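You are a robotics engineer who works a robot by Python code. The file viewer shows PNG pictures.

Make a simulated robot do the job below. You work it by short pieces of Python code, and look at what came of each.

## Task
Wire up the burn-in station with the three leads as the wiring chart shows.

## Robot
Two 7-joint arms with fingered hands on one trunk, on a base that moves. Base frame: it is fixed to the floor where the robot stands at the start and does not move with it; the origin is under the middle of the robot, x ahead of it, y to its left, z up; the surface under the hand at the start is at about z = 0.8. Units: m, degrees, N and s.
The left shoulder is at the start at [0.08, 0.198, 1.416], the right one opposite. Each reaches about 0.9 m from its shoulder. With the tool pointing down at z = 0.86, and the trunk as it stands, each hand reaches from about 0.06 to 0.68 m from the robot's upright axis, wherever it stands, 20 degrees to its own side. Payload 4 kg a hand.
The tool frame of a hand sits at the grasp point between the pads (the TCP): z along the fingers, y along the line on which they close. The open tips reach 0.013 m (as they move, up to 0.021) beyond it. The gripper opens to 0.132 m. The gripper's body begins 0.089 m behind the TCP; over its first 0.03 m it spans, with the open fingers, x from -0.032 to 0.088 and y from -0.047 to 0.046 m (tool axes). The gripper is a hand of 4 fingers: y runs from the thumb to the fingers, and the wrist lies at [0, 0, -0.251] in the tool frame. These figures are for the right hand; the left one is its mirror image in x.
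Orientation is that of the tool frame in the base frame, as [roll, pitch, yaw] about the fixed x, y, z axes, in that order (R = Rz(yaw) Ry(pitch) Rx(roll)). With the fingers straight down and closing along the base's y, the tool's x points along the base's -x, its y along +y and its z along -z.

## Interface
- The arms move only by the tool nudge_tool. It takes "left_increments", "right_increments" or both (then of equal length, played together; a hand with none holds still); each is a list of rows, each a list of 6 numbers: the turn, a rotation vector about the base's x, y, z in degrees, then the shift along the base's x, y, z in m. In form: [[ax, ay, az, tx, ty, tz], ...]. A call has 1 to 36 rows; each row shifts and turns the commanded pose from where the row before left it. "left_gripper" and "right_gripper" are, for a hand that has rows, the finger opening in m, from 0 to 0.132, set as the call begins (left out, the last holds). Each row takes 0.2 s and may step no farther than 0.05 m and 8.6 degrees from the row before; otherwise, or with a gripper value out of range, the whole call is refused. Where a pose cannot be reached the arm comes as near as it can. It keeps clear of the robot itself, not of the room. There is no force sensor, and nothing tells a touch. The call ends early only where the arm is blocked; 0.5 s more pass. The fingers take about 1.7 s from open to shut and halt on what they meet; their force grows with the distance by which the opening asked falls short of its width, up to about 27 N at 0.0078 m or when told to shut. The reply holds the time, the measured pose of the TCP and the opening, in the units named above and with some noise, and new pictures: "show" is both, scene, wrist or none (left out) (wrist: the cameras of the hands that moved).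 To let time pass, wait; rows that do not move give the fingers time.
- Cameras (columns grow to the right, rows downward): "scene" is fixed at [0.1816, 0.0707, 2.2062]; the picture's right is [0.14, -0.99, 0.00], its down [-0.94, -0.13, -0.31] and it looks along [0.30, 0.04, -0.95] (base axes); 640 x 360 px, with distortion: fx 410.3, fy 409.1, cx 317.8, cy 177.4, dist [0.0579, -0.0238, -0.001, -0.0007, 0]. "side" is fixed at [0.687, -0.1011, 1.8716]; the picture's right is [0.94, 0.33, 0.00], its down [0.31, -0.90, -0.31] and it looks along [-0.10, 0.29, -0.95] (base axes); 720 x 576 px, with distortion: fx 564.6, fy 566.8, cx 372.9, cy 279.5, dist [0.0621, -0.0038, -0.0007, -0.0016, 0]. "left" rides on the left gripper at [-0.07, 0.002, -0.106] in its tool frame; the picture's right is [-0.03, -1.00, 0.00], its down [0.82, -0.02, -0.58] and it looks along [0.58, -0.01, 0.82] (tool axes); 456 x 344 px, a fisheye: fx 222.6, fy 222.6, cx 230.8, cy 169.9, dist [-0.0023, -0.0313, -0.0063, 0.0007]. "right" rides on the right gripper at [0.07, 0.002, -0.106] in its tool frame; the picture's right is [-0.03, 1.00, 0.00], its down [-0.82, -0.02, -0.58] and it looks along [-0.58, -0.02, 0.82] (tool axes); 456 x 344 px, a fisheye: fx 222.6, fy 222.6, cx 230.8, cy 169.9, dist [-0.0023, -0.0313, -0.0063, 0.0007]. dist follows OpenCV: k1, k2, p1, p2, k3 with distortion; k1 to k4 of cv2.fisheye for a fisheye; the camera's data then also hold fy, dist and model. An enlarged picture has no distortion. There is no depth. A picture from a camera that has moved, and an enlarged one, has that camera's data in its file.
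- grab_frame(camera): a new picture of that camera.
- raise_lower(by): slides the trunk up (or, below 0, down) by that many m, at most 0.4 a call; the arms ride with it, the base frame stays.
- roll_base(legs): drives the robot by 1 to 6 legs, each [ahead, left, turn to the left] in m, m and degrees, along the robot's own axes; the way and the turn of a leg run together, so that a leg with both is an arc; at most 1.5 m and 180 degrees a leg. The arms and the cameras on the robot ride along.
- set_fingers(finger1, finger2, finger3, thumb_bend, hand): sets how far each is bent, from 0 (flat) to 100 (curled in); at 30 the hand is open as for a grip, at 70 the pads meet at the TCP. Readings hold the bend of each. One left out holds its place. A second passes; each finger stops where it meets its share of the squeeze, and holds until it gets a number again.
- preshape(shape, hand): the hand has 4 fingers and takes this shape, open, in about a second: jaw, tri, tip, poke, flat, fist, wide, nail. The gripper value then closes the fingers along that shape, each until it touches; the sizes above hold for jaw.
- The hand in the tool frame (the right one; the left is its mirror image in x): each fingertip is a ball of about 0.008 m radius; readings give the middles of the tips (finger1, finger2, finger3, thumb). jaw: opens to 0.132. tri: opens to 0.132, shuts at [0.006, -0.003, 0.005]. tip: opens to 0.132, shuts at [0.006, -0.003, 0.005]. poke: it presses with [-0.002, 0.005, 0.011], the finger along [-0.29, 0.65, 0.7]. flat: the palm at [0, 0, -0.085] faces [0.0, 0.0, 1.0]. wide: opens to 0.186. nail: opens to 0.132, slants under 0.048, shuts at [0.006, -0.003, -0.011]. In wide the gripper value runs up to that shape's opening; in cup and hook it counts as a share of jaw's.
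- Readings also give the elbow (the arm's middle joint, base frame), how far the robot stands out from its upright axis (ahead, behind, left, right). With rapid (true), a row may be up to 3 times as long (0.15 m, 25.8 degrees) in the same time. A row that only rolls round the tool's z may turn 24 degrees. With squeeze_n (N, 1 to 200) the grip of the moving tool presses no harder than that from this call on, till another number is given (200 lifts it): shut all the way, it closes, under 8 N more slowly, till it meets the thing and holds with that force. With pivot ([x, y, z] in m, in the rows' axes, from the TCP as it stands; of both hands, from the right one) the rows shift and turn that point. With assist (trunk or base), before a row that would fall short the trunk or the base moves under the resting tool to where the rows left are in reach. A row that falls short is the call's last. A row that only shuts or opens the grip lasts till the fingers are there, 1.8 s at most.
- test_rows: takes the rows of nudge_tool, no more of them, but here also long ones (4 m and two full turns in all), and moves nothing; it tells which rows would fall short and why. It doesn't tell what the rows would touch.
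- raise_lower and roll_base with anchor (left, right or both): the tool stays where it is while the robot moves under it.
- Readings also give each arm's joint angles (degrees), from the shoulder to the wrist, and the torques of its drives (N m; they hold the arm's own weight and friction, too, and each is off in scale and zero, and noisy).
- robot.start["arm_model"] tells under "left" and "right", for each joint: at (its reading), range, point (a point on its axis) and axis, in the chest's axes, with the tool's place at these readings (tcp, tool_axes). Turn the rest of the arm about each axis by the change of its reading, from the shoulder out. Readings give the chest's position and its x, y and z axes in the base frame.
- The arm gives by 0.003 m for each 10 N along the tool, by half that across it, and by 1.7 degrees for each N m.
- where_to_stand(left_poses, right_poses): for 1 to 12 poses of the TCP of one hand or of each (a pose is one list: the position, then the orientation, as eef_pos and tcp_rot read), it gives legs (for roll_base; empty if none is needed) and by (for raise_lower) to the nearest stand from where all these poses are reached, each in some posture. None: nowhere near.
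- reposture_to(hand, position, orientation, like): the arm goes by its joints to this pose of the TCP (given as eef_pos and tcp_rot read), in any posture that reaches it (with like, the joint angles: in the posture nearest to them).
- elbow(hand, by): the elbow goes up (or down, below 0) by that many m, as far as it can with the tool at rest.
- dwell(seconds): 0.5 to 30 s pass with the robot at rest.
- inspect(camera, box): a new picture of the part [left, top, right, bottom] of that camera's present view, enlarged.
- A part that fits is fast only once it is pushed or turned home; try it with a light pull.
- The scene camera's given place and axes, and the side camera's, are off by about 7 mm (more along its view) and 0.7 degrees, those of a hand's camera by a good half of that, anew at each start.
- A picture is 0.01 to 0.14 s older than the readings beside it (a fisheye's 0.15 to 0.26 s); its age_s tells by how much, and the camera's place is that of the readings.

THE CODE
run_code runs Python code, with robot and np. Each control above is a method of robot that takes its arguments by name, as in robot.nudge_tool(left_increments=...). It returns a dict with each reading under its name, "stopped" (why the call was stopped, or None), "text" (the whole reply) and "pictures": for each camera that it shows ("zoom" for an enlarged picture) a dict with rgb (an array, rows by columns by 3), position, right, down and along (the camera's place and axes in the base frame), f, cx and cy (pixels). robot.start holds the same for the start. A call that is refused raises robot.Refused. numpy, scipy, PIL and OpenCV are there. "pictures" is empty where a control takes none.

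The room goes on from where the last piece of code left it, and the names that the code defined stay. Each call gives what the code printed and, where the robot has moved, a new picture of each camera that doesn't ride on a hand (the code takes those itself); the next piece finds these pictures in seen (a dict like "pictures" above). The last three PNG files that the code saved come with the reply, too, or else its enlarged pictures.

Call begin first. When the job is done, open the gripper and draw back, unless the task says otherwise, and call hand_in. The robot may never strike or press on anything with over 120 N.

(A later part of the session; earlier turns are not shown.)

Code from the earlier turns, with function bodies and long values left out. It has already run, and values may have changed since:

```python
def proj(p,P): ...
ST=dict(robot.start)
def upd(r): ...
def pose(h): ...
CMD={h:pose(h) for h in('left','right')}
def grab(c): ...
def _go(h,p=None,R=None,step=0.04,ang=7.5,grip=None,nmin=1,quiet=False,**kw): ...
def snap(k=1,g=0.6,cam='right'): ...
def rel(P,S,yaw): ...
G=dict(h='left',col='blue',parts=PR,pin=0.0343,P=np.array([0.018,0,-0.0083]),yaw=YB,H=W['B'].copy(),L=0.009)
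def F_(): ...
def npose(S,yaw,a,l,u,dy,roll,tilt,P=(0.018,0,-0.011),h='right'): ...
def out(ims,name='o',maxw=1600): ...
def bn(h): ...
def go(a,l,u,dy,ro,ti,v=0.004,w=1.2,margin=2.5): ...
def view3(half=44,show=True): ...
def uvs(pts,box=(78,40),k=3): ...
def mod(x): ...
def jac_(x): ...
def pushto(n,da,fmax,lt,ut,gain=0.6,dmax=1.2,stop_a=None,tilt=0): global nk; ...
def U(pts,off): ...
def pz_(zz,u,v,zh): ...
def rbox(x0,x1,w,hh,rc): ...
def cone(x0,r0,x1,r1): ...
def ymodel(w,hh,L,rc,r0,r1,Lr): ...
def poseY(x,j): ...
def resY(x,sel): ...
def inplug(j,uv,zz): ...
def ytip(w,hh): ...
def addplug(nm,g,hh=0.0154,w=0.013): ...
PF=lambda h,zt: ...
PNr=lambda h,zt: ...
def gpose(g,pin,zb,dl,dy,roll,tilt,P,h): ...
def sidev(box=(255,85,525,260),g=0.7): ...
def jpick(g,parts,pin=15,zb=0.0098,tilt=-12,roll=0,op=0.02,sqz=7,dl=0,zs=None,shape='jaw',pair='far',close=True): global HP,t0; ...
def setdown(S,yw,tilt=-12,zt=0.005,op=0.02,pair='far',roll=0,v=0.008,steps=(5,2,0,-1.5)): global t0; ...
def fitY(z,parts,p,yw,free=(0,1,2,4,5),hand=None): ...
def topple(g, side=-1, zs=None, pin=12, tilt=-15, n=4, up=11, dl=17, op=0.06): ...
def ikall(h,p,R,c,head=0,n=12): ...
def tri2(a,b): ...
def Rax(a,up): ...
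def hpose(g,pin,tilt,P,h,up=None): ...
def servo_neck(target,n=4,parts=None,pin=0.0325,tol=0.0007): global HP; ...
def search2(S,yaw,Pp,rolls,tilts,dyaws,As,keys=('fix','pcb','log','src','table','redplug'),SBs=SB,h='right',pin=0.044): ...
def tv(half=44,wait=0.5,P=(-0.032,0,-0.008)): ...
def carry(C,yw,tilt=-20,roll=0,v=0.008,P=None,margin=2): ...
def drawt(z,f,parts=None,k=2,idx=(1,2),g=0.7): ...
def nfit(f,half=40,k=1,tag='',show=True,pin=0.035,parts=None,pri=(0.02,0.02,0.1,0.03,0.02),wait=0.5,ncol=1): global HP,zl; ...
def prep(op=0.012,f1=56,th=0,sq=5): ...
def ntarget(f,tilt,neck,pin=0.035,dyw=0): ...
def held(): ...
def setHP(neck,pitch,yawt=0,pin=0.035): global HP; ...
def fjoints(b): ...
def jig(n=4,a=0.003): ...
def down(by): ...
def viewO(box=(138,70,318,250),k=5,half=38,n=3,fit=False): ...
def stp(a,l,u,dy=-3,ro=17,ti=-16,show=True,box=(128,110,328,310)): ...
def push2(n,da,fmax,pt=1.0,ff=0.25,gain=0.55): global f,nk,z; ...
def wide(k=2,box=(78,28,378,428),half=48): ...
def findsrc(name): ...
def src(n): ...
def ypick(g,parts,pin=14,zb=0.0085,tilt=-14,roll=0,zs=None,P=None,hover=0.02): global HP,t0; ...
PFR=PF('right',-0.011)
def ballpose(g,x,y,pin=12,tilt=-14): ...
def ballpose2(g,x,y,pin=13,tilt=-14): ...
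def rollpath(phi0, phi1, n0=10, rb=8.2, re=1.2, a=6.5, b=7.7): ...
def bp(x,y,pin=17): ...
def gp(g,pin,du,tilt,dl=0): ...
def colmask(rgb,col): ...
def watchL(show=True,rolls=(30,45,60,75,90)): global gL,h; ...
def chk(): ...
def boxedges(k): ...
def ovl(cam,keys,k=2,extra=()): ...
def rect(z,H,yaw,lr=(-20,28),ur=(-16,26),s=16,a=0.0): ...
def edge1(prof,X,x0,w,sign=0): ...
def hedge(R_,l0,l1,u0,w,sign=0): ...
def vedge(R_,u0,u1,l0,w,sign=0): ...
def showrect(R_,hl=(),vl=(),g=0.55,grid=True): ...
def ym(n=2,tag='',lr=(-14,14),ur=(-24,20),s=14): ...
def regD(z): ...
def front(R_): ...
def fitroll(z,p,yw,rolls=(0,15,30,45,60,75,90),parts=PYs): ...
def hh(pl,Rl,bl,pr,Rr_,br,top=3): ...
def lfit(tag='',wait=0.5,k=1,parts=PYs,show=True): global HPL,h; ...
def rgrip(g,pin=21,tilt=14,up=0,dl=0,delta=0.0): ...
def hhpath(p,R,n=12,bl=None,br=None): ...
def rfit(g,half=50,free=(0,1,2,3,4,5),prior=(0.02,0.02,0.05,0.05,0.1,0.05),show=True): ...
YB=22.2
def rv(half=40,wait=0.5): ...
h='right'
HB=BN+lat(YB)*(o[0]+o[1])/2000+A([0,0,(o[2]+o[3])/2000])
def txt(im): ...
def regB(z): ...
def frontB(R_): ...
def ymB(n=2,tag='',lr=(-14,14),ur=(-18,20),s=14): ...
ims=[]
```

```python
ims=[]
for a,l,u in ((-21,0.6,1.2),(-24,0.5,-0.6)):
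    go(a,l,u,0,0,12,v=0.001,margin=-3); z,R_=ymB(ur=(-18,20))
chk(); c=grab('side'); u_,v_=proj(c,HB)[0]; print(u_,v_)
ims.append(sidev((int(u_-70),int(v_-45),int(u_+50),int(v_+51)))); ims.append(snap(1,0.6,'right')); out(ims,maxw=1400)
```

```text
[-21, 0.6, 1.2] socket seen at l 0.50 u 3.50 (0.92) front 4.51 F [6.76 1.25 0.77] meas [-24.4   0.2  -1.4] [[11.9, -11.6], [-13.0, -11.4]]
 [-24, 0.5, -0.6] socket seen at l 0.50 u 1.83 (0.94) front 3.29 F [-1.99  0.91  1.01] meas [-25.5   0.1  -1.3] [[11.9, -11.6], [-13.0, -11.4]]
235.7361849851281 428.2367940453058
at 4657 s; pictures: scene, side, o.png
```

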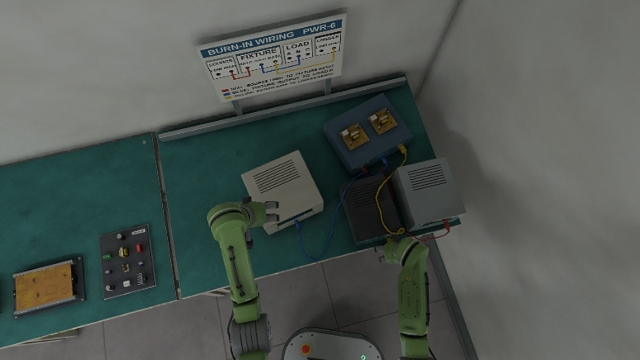

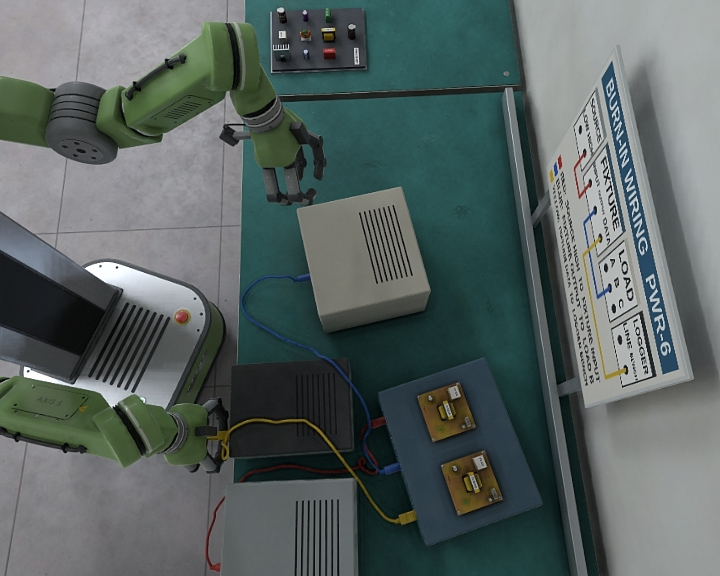

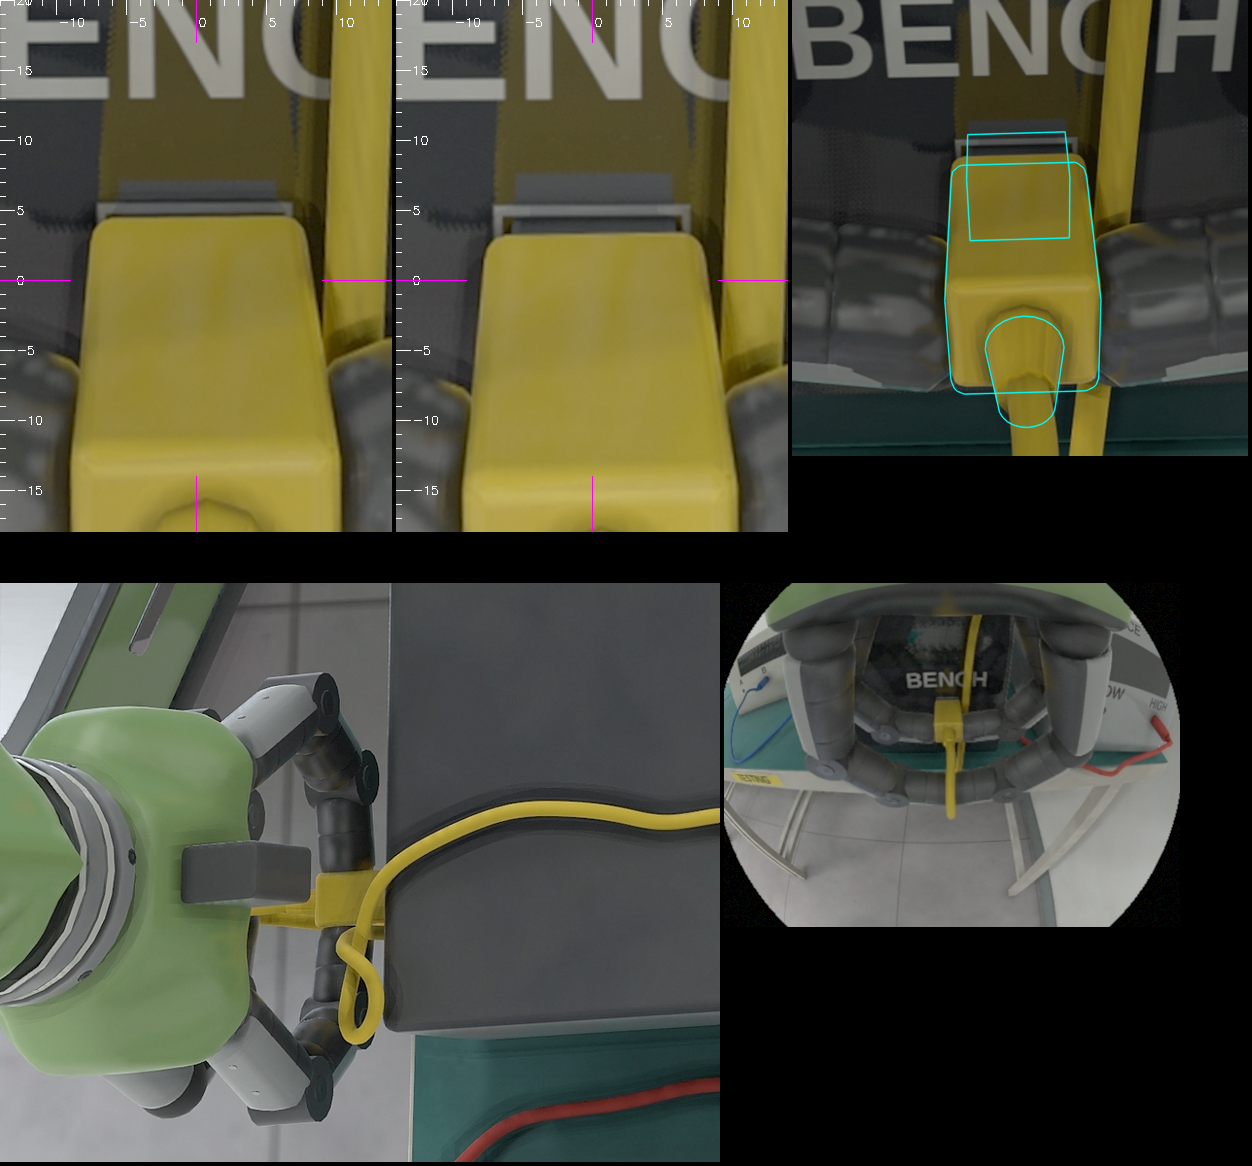

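```python
ims=[]
for a,l,u in ((-23,0.3,-1.8),(-20.5,0.6,-0.8),(-18.5,0.8,-0.3),(-18.5,0.8,0.9),(-16.8,0.8,0.4),(-16.8,0.8,1.6),(-15.2,0.8,1.2),(-15.2,0.8,2.4)):
    go(a,l,u,0,0,12,v=0.001,margin=-6); z,R_=ymB(ur=(-16,14))
    if F_()[0]>26 or frontB(R_)>6.2: break
chk(); out(ims,maxw=1700)
```

```text
[-23, 0.3, -1.8] socket seen at l 0.67 u 2.83 (0.93) front 2.37 F [ 2.12 -0.4  -1.47] meas [-26.2  -0.4  -2.9] [[11.9, -11.6], [-13.0, -11.4]]
 [-20.5, 0.6, -0.8] socket seen at l 0.75 u 4.17 (0.86) front 3.0 F [ 7.9   0.52 -2.72] meas [-24.6   0.3  -3.3] [[11.9, -11.6], [-11.0, -12.0]]
 [-18.5, 0.8, -0.3] socket seen at l 0.58 u 4.83 (0.81) front 3.65 F [13.01  1.59 -3.66] meas [-24.3  -0.8  -1.7] [[11.9, -11.6], [-11.0, -12.0]]
 [-18.5, 0.8, 0.9] socket seen at l 0.58 u 5.33 (0.81) front 4.1 F [14.65  1.69 -3.59] meas [-24.3   1.   -2.1] [[11.9, -11.6], [-11.0, -12.0]]
 [-16.8, 0.8, 0.4] socket seen at l 0.92 u 5.58 (0.77) front 4.31 F [15.7   0.86 -3.86] meas [-23.6   0.5  -2.1] [[11.9, -11.6], [-11.0, -12.0]]
 [-16.8, 0.8, 1.6] socket seen at l 0.67 u 6.17 (0.78) front 4.75 F [15.44  1.48 -2.98] meas [-23.8  -0.1  -2.3] [[11.9, -11.6], [-11.0, -12.0]]
 [-15.2, 0.8, 1.2] socket seen at l 0.67 u 6.42 (0.74) front 4.94 F [20.    1.36 -4.66] meas [-23.3   0.2  -1.6] [[11.9, -11.6], [-11.0, -12.0]]
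 [-15.2, 0.8, 2.4] socket seen at l 0.67 u 7.25 (0.74) front 5.21 F [19.86  1.98 -4.33] meas [-23.2   0.2  -1.2] [[11.9, -11.6], [-11.0, -12.0]]
at 4673 s; pictures: scene, side, o.png
```

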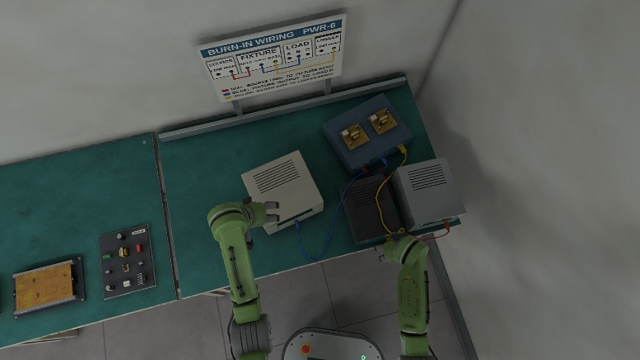

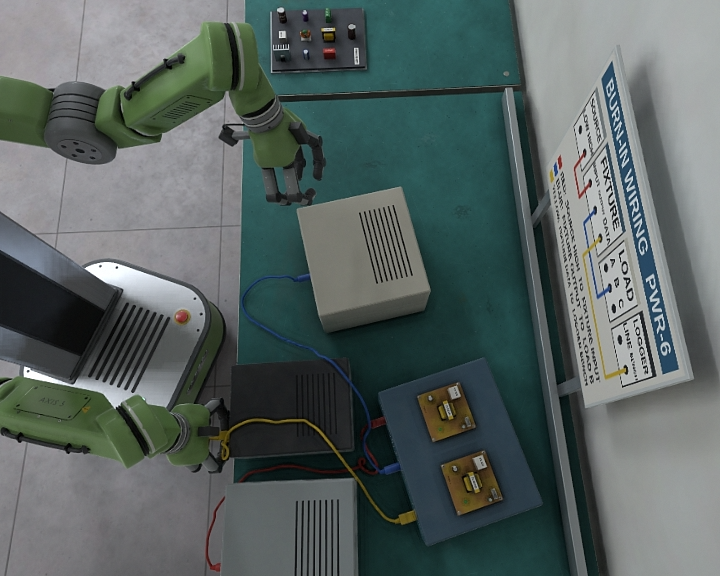

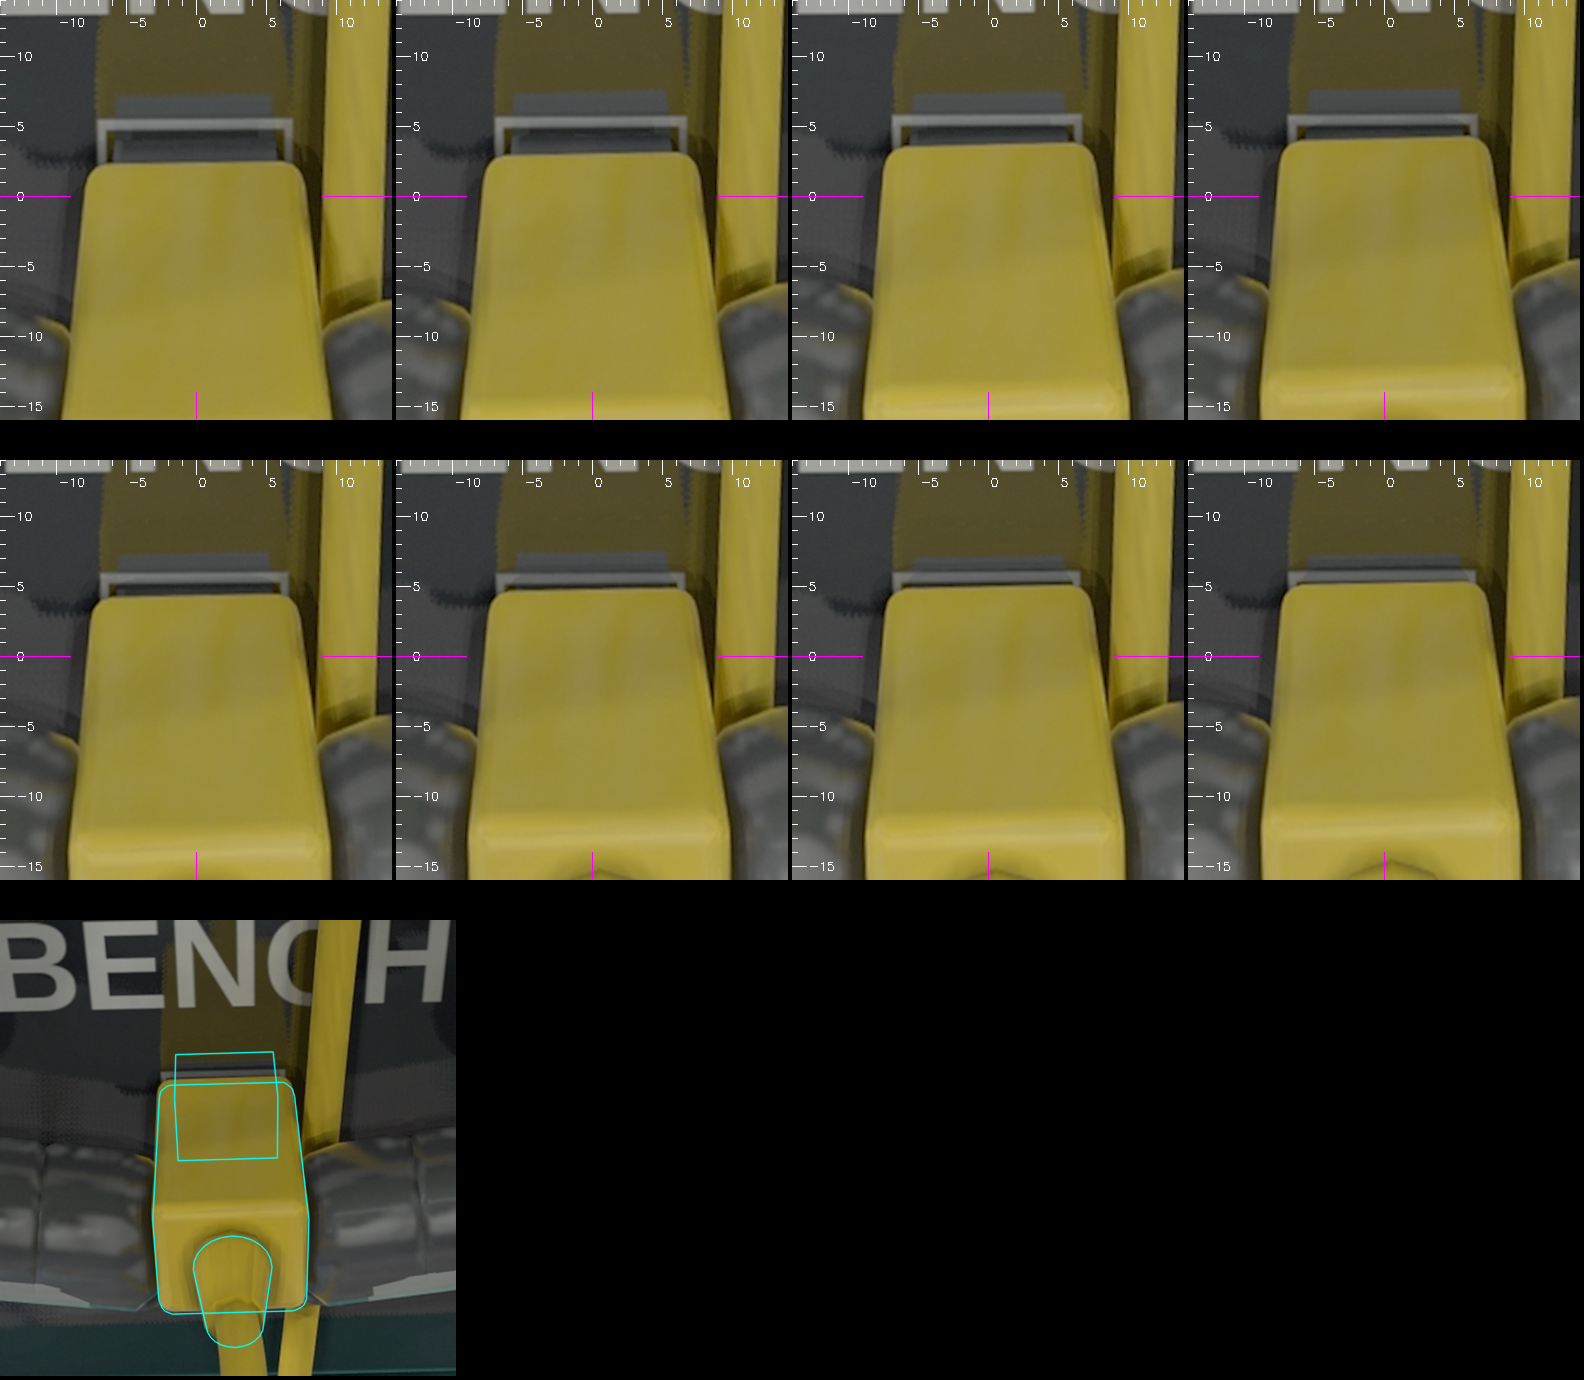

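```python
ims=[]
for a,l,u in ((-14,0.6,1.2),(-14,0.6,2.6),(-12.6,0.6,1.8),(-12.6,0.6,3.2),(-11.2,0.6,2.4),(-11.2,0.6,3.8)):
    go(a,l,u,0,0,12,v=0.001,margin=-12); z,R_=ymB(ur=(-16,14))
    if F_()[0]>28: break
chk(); ims.append(sidev((int(u_-70),int(v_-45),int(u_+50),int(v_+51)))); out(ims,maxw=1700)
```

```text
[-14, 0.6, 1.2] socket seen at l 0.58 u 6.08 (0.75) front 5.9 F [17.95  1.08 -4.4 ] meas [-21.    0.   -1.8] [[11.9, -11.6], [-11.0, -12.0]]
 [-14, 0.6, 2.6] socket seen at l 0.42 u 7.33 (0.70) front 6.01 F [19.15  2.22 -4.06] meas [-21.1   0.2  -1.6] [[11.9, -11.6], [-11.0, -12.0]]
 [-12.6, 0.6, 1.8] socket seen at l 0.75 u 6.67 (0.74) front 6.71 F [18.5   0.32 -4.65] meas [-19.    0.1  -1.4] [[11.9, -11.6], [-11.0, -12.0]]
 [-12.6, 0.6, 3.2] socket seen at l 1.00 u 7.75 (0.67) front 6.9 F [16.56 -0.22 -3.28] meas [-19.   -0.1  -1.1] [[11.9, -11.6], [-13.3, -12.8]]
 [-11.2, 0.6, 2.4] socket seen at l 0.58 u 7.75 (0.63) front 6.9 F [17.25  1.87 -3.58] meas [-18.8   0.4  -1.3] [[11.9, -11.6], [-11.9, -12.0]]
 [-11.2, 0.6, 3.8] socket seen at l 0.50 u 9.00 (0.60) front 7.03 F [19.    2.52 -3.99] meas [-18.8   0.4  -1.1] [[11.9, -11.6], [-11.9, -12.0]]
at 4684 s; pictures: scene, side, o.png
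```

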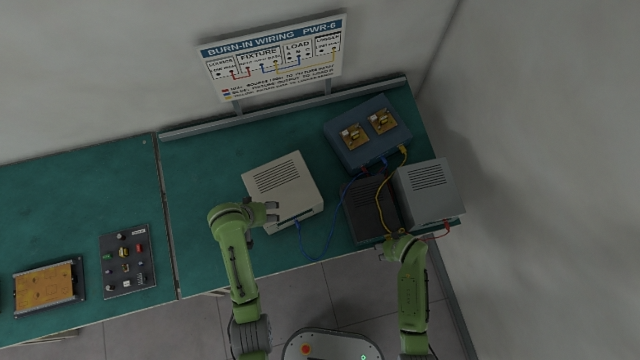

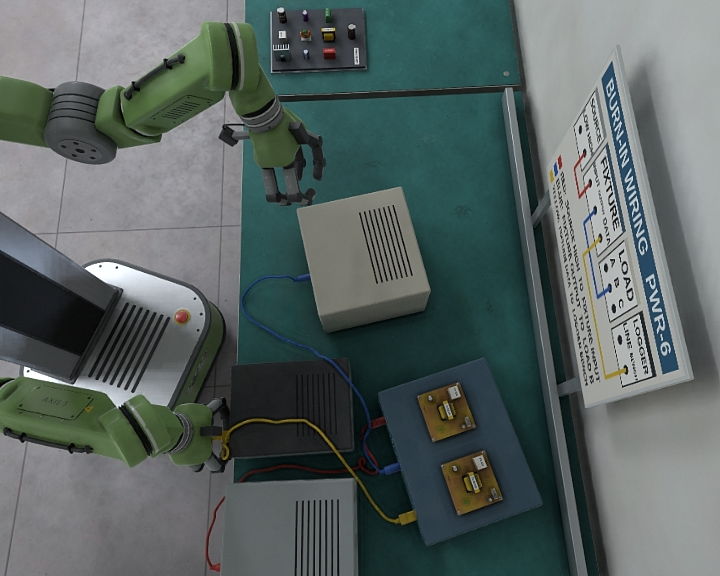

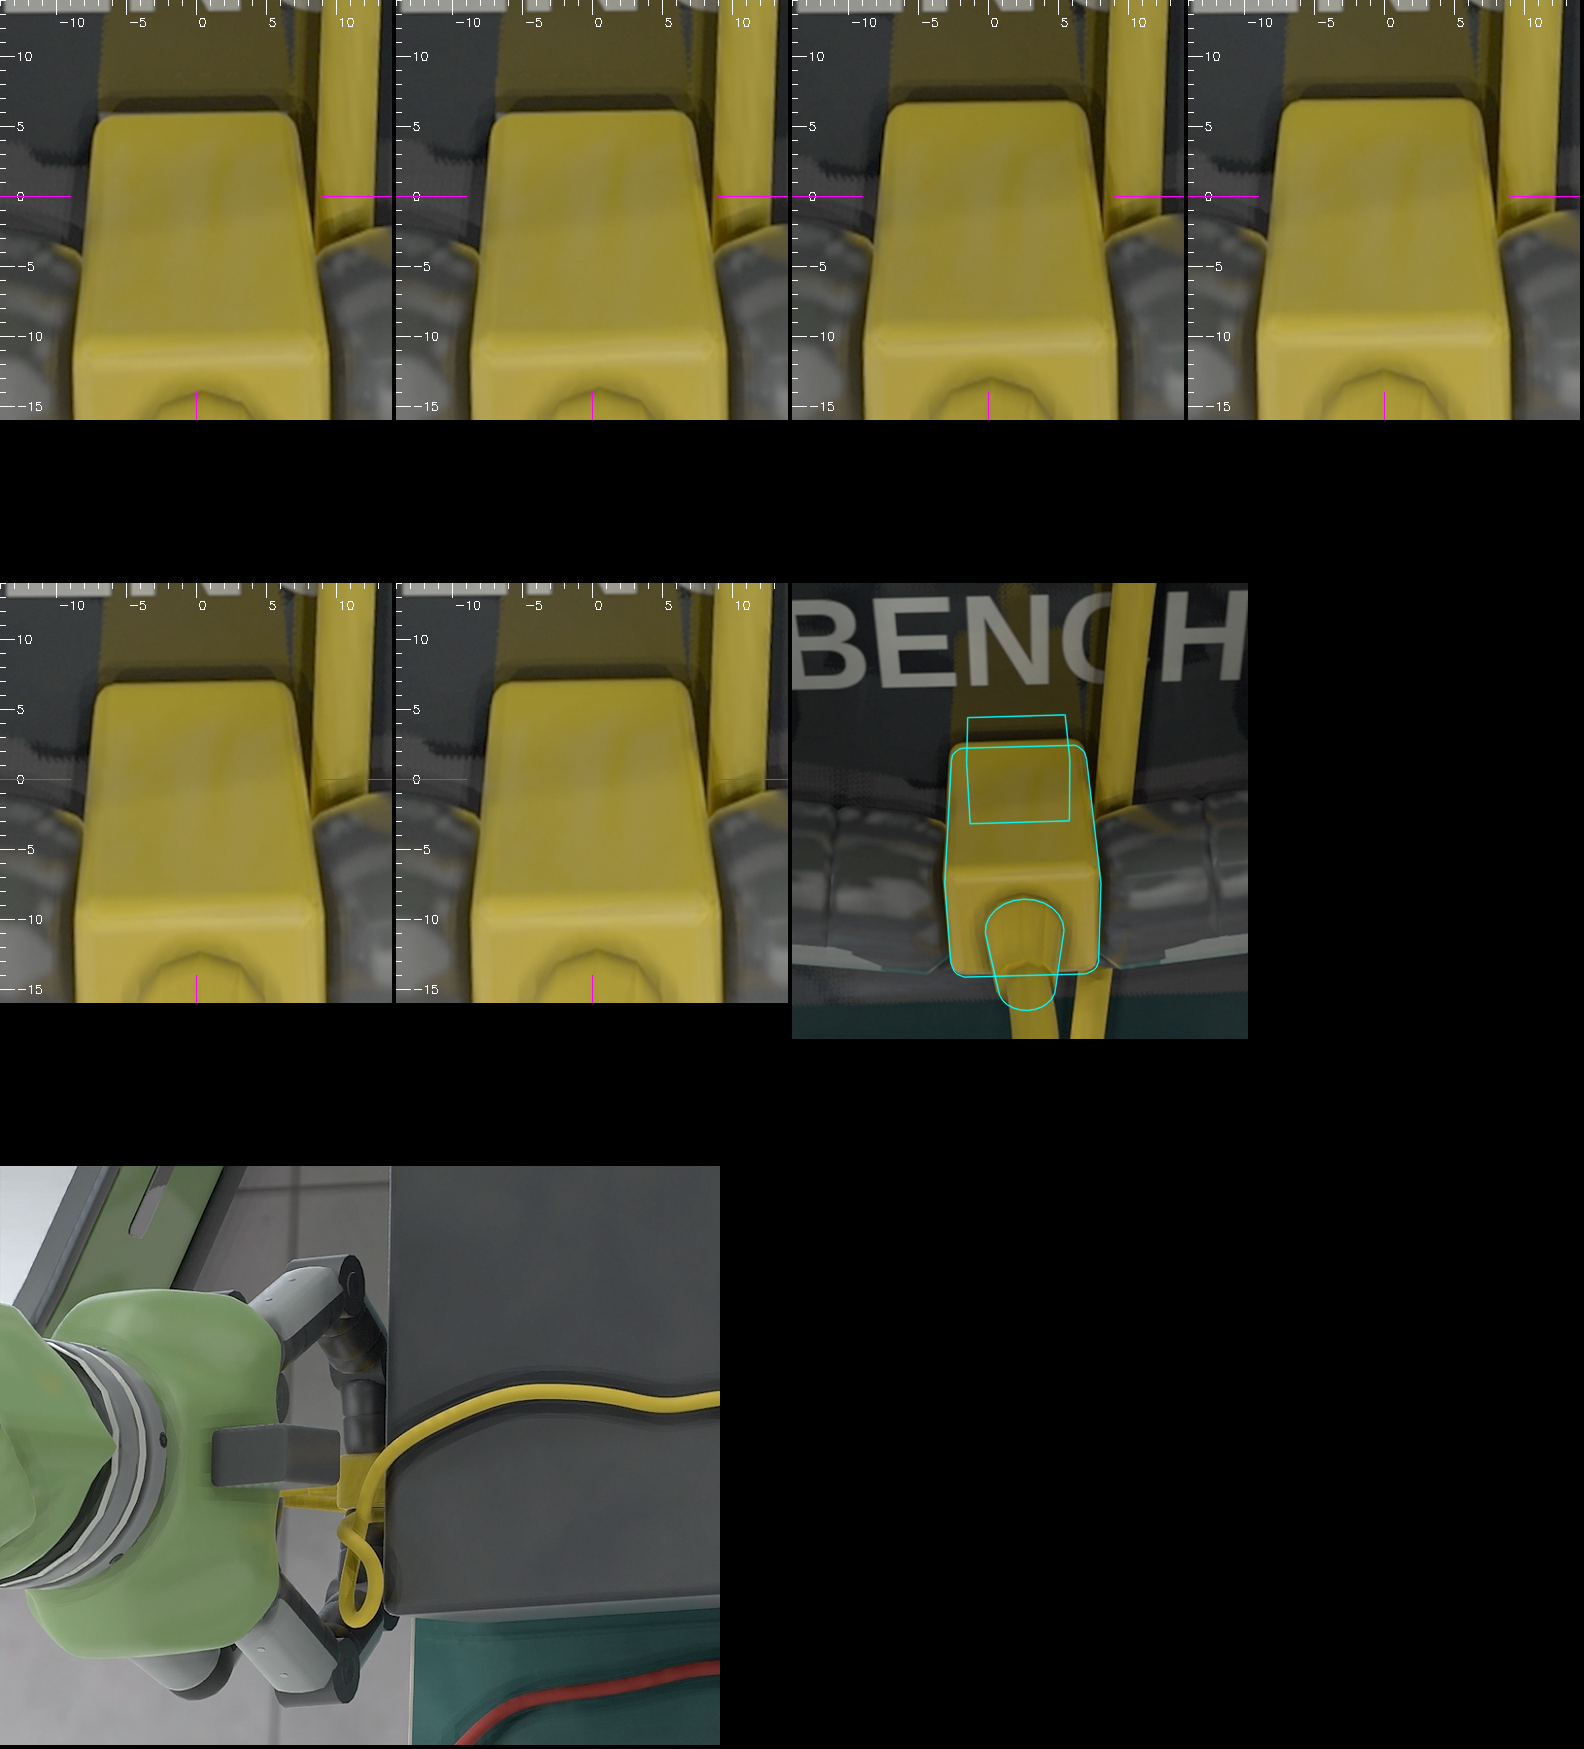

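```python
ims=[]
for a,l,u in ((-9.8,0.5,3.4),(-8.6,0.5,4.0)):
    go(a,l,u,0,0,12,v=0.001,margin=-14); z,R_=ymB(ur=(-10,20))
    if F_()[0]>24: break
for a,l,u in ((-14,0.5,1.2),(-18.8,0.4,-1.2),(-20.5,0.4,-2.0),(-21.5,0.4,-2.5),(-18.8,0.4,-1.3)):
    go(a,l,u,0,0,12,v=0.001,margin=-14); z,R_=ymB(ur=(-10,20))
out(ims,maxw=1700)
```

```text
[-9.8, 0.5, 3.4] socket seen at l 0.50 u 9.00 (0.50) front 7.39 F [21.92  2.33 -4.55] meas [-19.4  -0.2  -1.9] [[11.9, -11.6], [-11.9, -12.0]]
Traceback (most recent call last):
  File "code580", line 3, in <module>
    go(a,l,u,0,0,12,v=0.001,margin=-14); z,R_=ymB(ur=(-10,20))
    ~~^^^^^^^^^^^^^^^^^^^^^^^^^^^^^^^^^
  File "code302", line 7, in go
    sm(G['h'],p,R,v=v,w=w,margin=-50); G['cur']=[a,l,u,dy,ro,ti]; return c
    ~~^^^^^^^^^^^^^^^^^^^^^^^^^^^^^^^
  File "code79", line 14, in sm
    CMD[h]=(pm,Rm); raise Halt('move fell short %s %s %s'%(r['stopped'],extra,np.round((pm-pt)*1000,1)))
                    ^^^^^^^^^^^^^^^^^^^^^^^^^^^^^^^^^^^^^^^^^^^^^^^^^^^^^^^^^^^^^^^^^^^^^^^^^^^^^^^^^^^^
Halt: move fell short None [] [-10.3  -3.3  -5.6]
at 4686 s; pictures: scene, side, 6659_zoom.png, 6660_zoom.png
```

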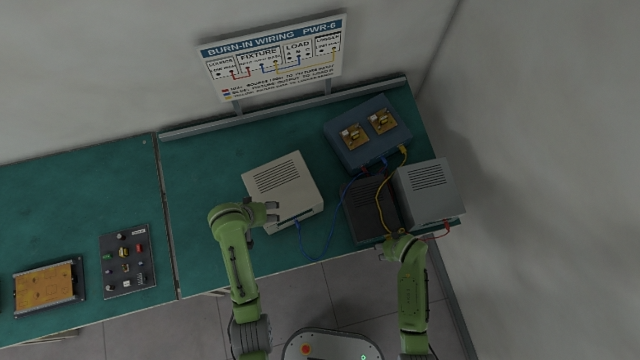

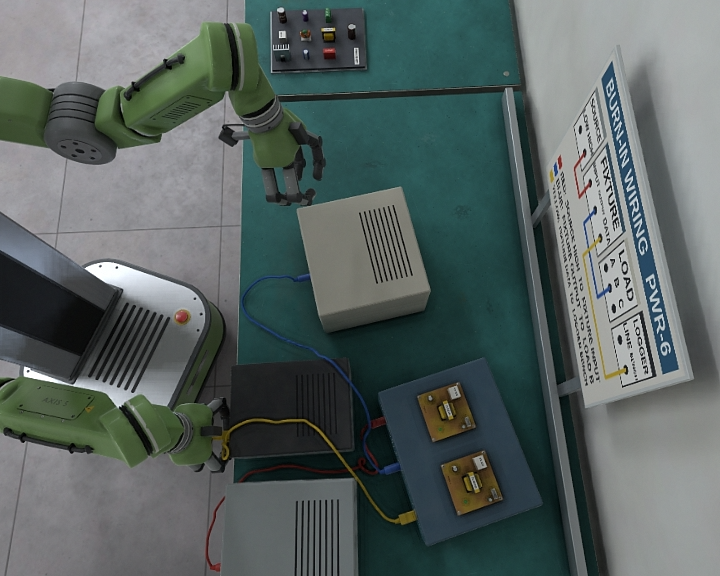

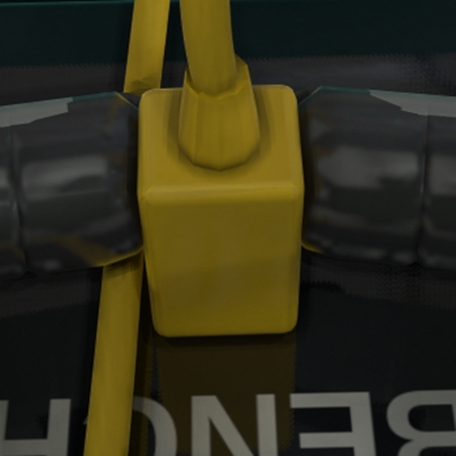

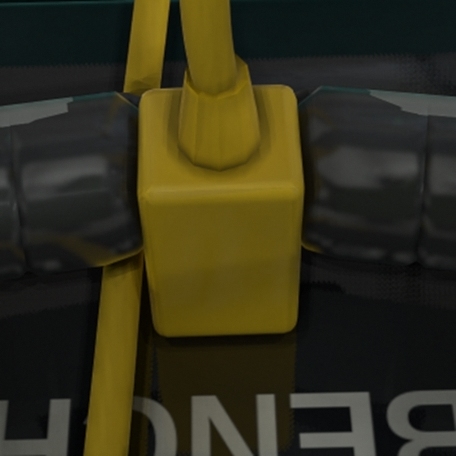

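```python
ims=[]
CMD[h]=npose(G['H'],YB,-8.6,0.5,4.0,0,0,12,PFR,h); G['cur']=[-8.6,0.5,4.0,0,0,12]
upd(robot.dwell(seconds=0.5)); print(F_(),rel(pose(h)[0]+pose(h)[1]@PFR,G['H'],YB))
for a,l,u in ((-14,0.5,1.2),(-18.8,0.4,-1.2),(-20.2,0.4,-1.9),(-21.2,0.4,-2.4),(-18.8,0.4,-1.3)):
    go(a,l,u,0,0,12,v=0.001,margin=-14); z,R_=ymB(ur=(-10,20))
out(ims,maxw=1700)
```

```text
[26.26  1.53 -4.88] [-19.22  -0.3   -1.84]
 [-14, 0.5, 1.2] socket seen at l 0.67 u 5.25 (0.82) front 6.79 F [11.05  1.33 -1.43] meas [-19.8  -0.4  -1.8] [[11.9, -11.6], [-11.9, -12.0]]
 [-18.8, 0.4, -1.2] socket seen at l 0.42 u 1.25 (0.93) front 6.26 F [-5.45  0.89  1.37] meas [-19.3  -1.4  -1.7] [[11.9, -11.6], [-11.9, -12.0]]
 [-20.2, 0.4, -1.9] socket seen at l 1.00 u 0.42 (0.93) front 5.74 F [-7.89 -1.2   1.91] meas [-21.3  -0.4  -1.9] [[11.9, -11.6], [-13.6, -12.3]]
 [-21.2, 0.4, -2.4] socket seen at l 0.42 u 0.67 (0.94) front 4.74 F [-9.42  0.91  1.93] meas [-21.    0.4  -2.1] [[11.9, -11.6], [-11.7, -12.0]]
 [-18.8, 0.4, -1.3] socket seen at l 0.83 u 2.42 (0.88) front 5.06 F [ 0.59  0.16 -0.49] meas [-20.8  -0.1  -1.9] [[11.9, -11.6], [-11.7, -12.0]]
at 4698 s; pictures: scene, side, o.png
```

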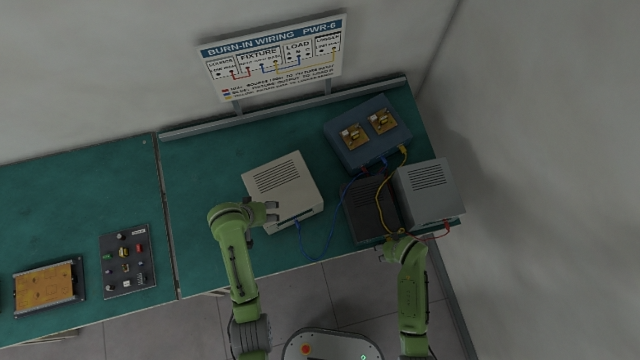

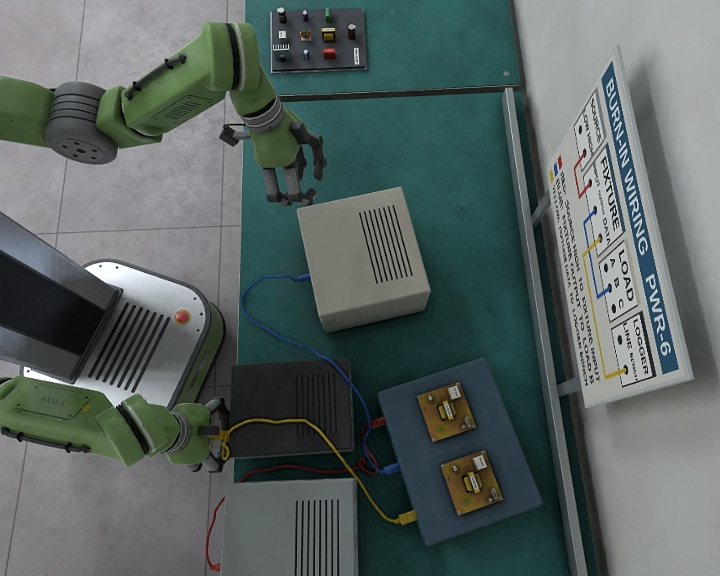

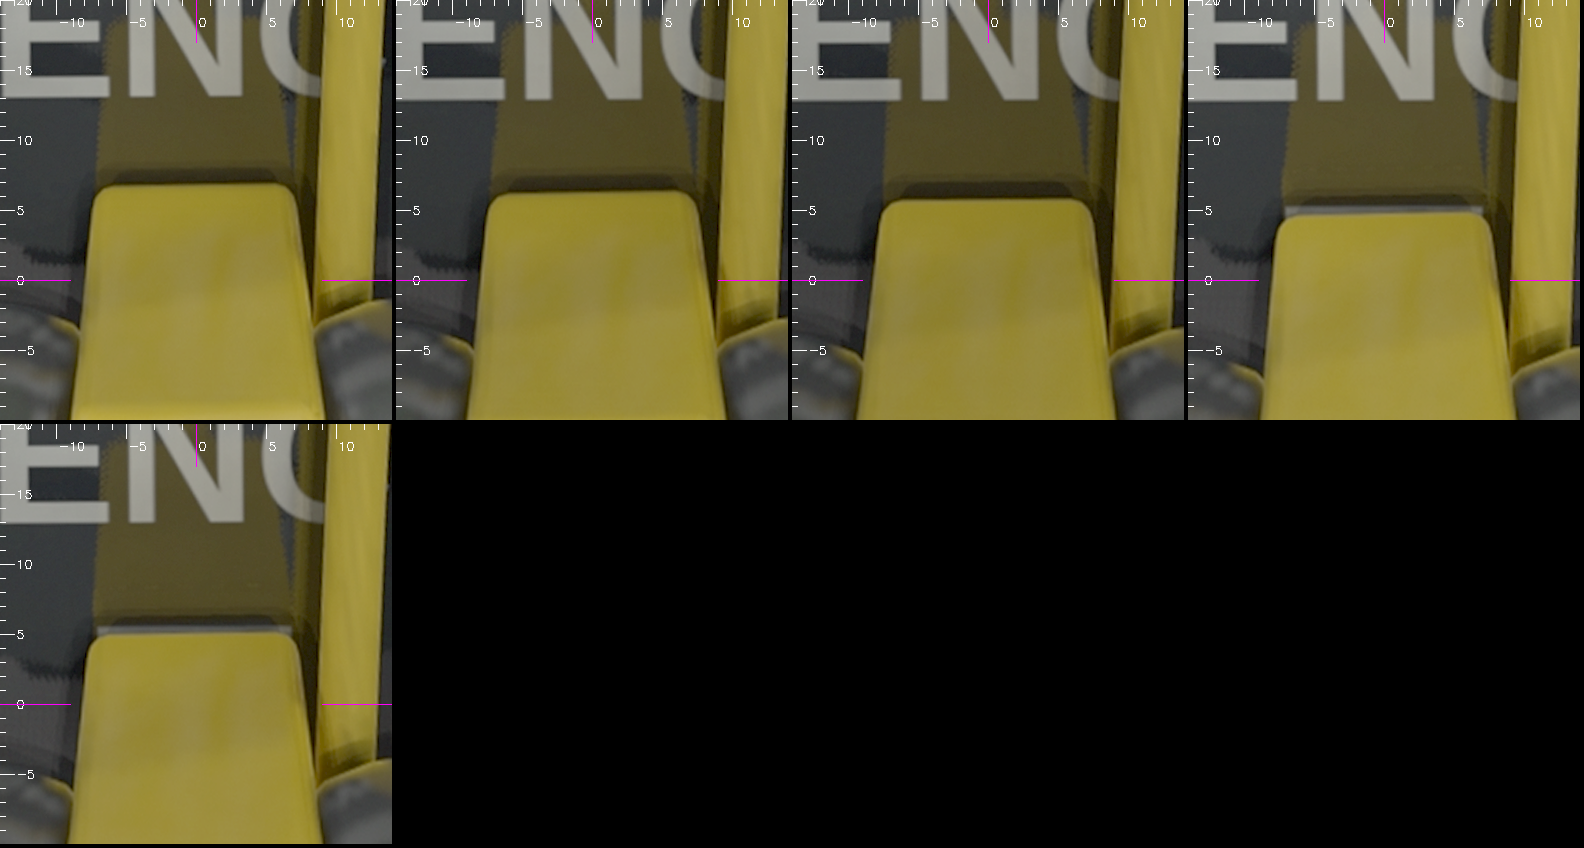

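```python
ims=[]
for a,l,u in ((-16,0.5,0.0),(-14,0.6,1.0),(-12.4,0.6,1.8),(-11,0.6,2.5),(-10,0.6,3.0)):
    go(a,l,u,0,0,12,v=0.001,margin=-14); z,R_=ymB(ur=(-10,20))
    if F_()[0]>22: break
out(ims,maxw=1700); print(ST['robot x, y, heading'],ST['chest position'])
```

```text
[-16, 0.5, 0.0] socket seen at l 0.92 u 4.67 (0.79) front 5.36 F [ 8.83  0.52 -1.94] meas [-21.6   0.5  -1.1] [[11.9, -11.6], [-11.7, -12.0]]
 [-14, 0.6, 1.0] socket seen at l 0.92 u 6.33 (0.73) front 5.63 F [15.15  0.91 -3.86] meas [-21.1   0.5  -1. ] [[11.9, -11.6], [-11.7, -12.0]]
 [-12.4, 0.6, 1.8] socket seen at l 1.08 u 7.33 (0.63) front 6.21 F [17.76  0.45 -4.25] meas [-20.4   0.3  -1.7] [[11.9, -11.6], [-11.7, -12.0]]
 [-11, 0.6, 2.5] socket seen at l 1.17 u 8.17 (0.59) front 6.67 F [19.79  0.23 -4.15] meas [-20.1  -2.   -1.5] [[11.9, -11.6], [-13.2, -12.4]]
 [-10, 0.6, 3.0] socket seen at l 0.75 u 8.83 (0.56) front 7.0 F [21.02  1.87 -4.57] meas [-19.3  -0.2  -1.2] [[11.9, -11.6], [-11.6, -12.0]]
[-0.1354, -0.0034, -0.6] [-0.1305, -0.0041, 1.3202]
at 4709 s; pictures: scene, side, o.png
```

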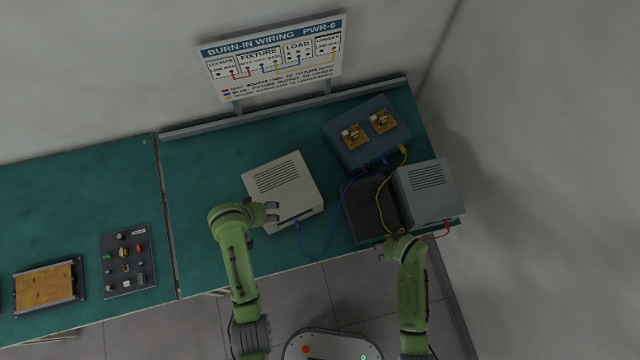

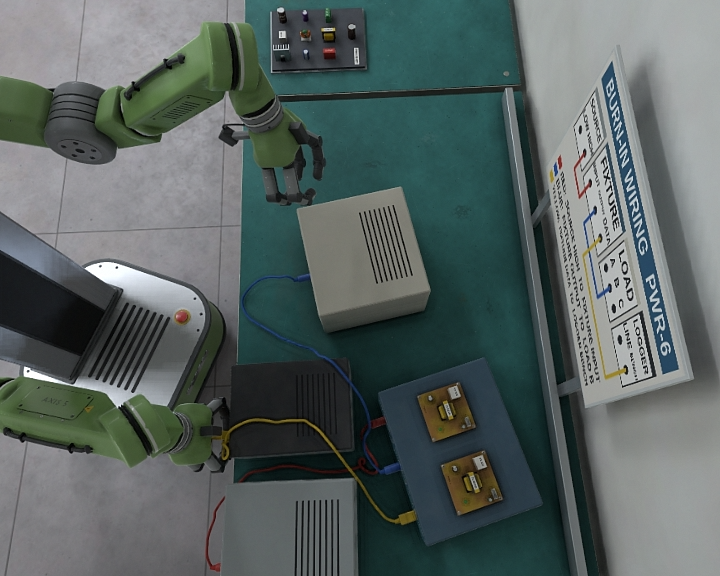

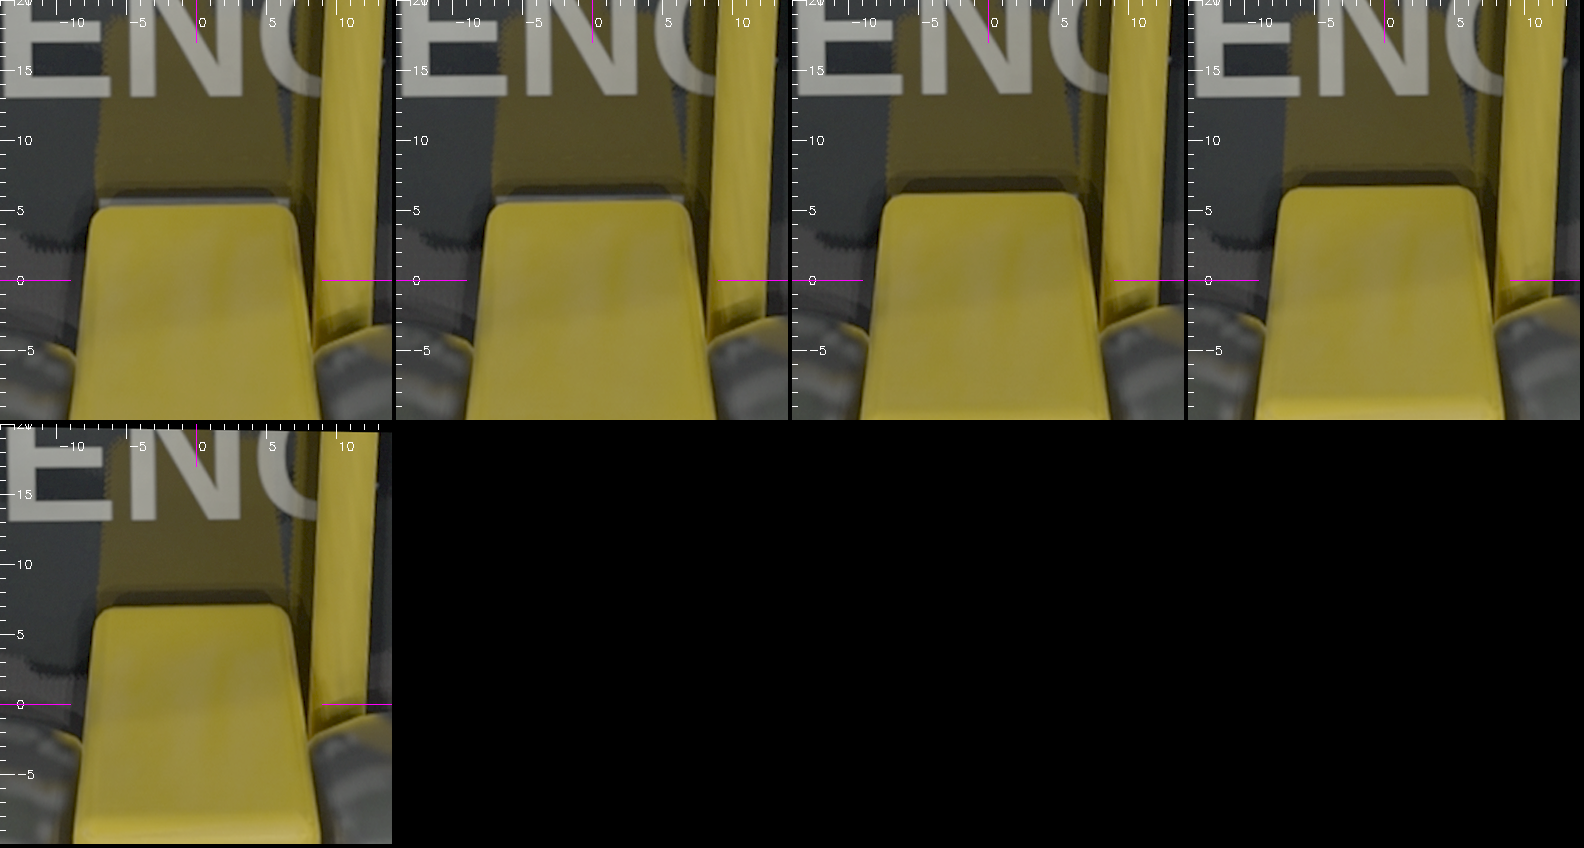

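```python
ims=[]
def goB(a,l,u):
    p,R=npose(G['H'],YB,a,l,u,0,0,12,PFR,h); r=_go(h,p,R,nmin=3,quiet=True); assert not r['bad']; G['cur']=[a,l,u,0,0,12]
for a,l,u in ((-9,0.7,2.6),(-9,0.7,3.9),(-8,0.7,3.6),(-8,0.7,4.4)):
    goB(a,l,u); z,R_=ymB(ur=(-10,20))
    if F_()[0]>28: break
for a,l,u in ((-12,0.7,2.2),(-15,0.7,0.6),(-16.5,0.7,-0.2)):
    goB(a,l,u); z,R_=ymB(ur=(-10,20))
out(ims,maxw=1700)
```

```text
[-9, 0.7, 2.6] socket seen at l 1.00 u 9.00 (0.54) front 7.07 F [21.93  1.23 -5.11] meas [-18.    0.2  -1.7] [[11.9, -11.6], [-11.6, -12.0]]
 [-9, 0.7, 3.9] socket seen at l 1.25 u 6.17 (0.32) front -4.01 F [22.17  0.43 -4.11] meas [-18.   -0.   -1.4] [[11.9, -11.6], [-13.2, -12.3]]
 [-8, 0.7, 3.6] socket seen at l 1.17 u 6.25 (0.28) front -8.75 F [26.41  0.69 -6.8 ] meas [-17.8   0.   -1.6] [[11.9, -11.6], [-13.2, -12.3]]
 [-8, 0.7, 4.4] socket seen at l 1.42 u 7.08 (0.23) front -8.93 F [24.89  0.44 -4.71] meas [-17.9  -0.   -1.5] [[11.9, -11.6], [-13.2, -12.3]]
 [-12, 0.7, 2.2] socket seen at l 1.25 u 6.92 (0.71) front 7.02 F [12.65  0.75 -2.21] meas [-17.9   0.7  -1.9] [[11.9, -11.6], [-13.2, -12.3]]
 [-15, 0.7, 0.6] socket seen at l 1.33 u 4.00 (0.83) front 6.81 F [ 5.87  0.12 -0.67] meas [-18.2   0.6  -1.9] [[11.9, -11.6], [-13.2, -12.3]]
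 [-16.5, 0.7, -0.2] socket seen at l 1.17 u 2.83 (0.86) front 6.57 F [-0.73  1.35  0.54] meas [-18.6   0.9  -2.1] [[11.9, -11.6], [-12.2, -11.6]]
at 4718 s; pictures: scene, side, o.png
```

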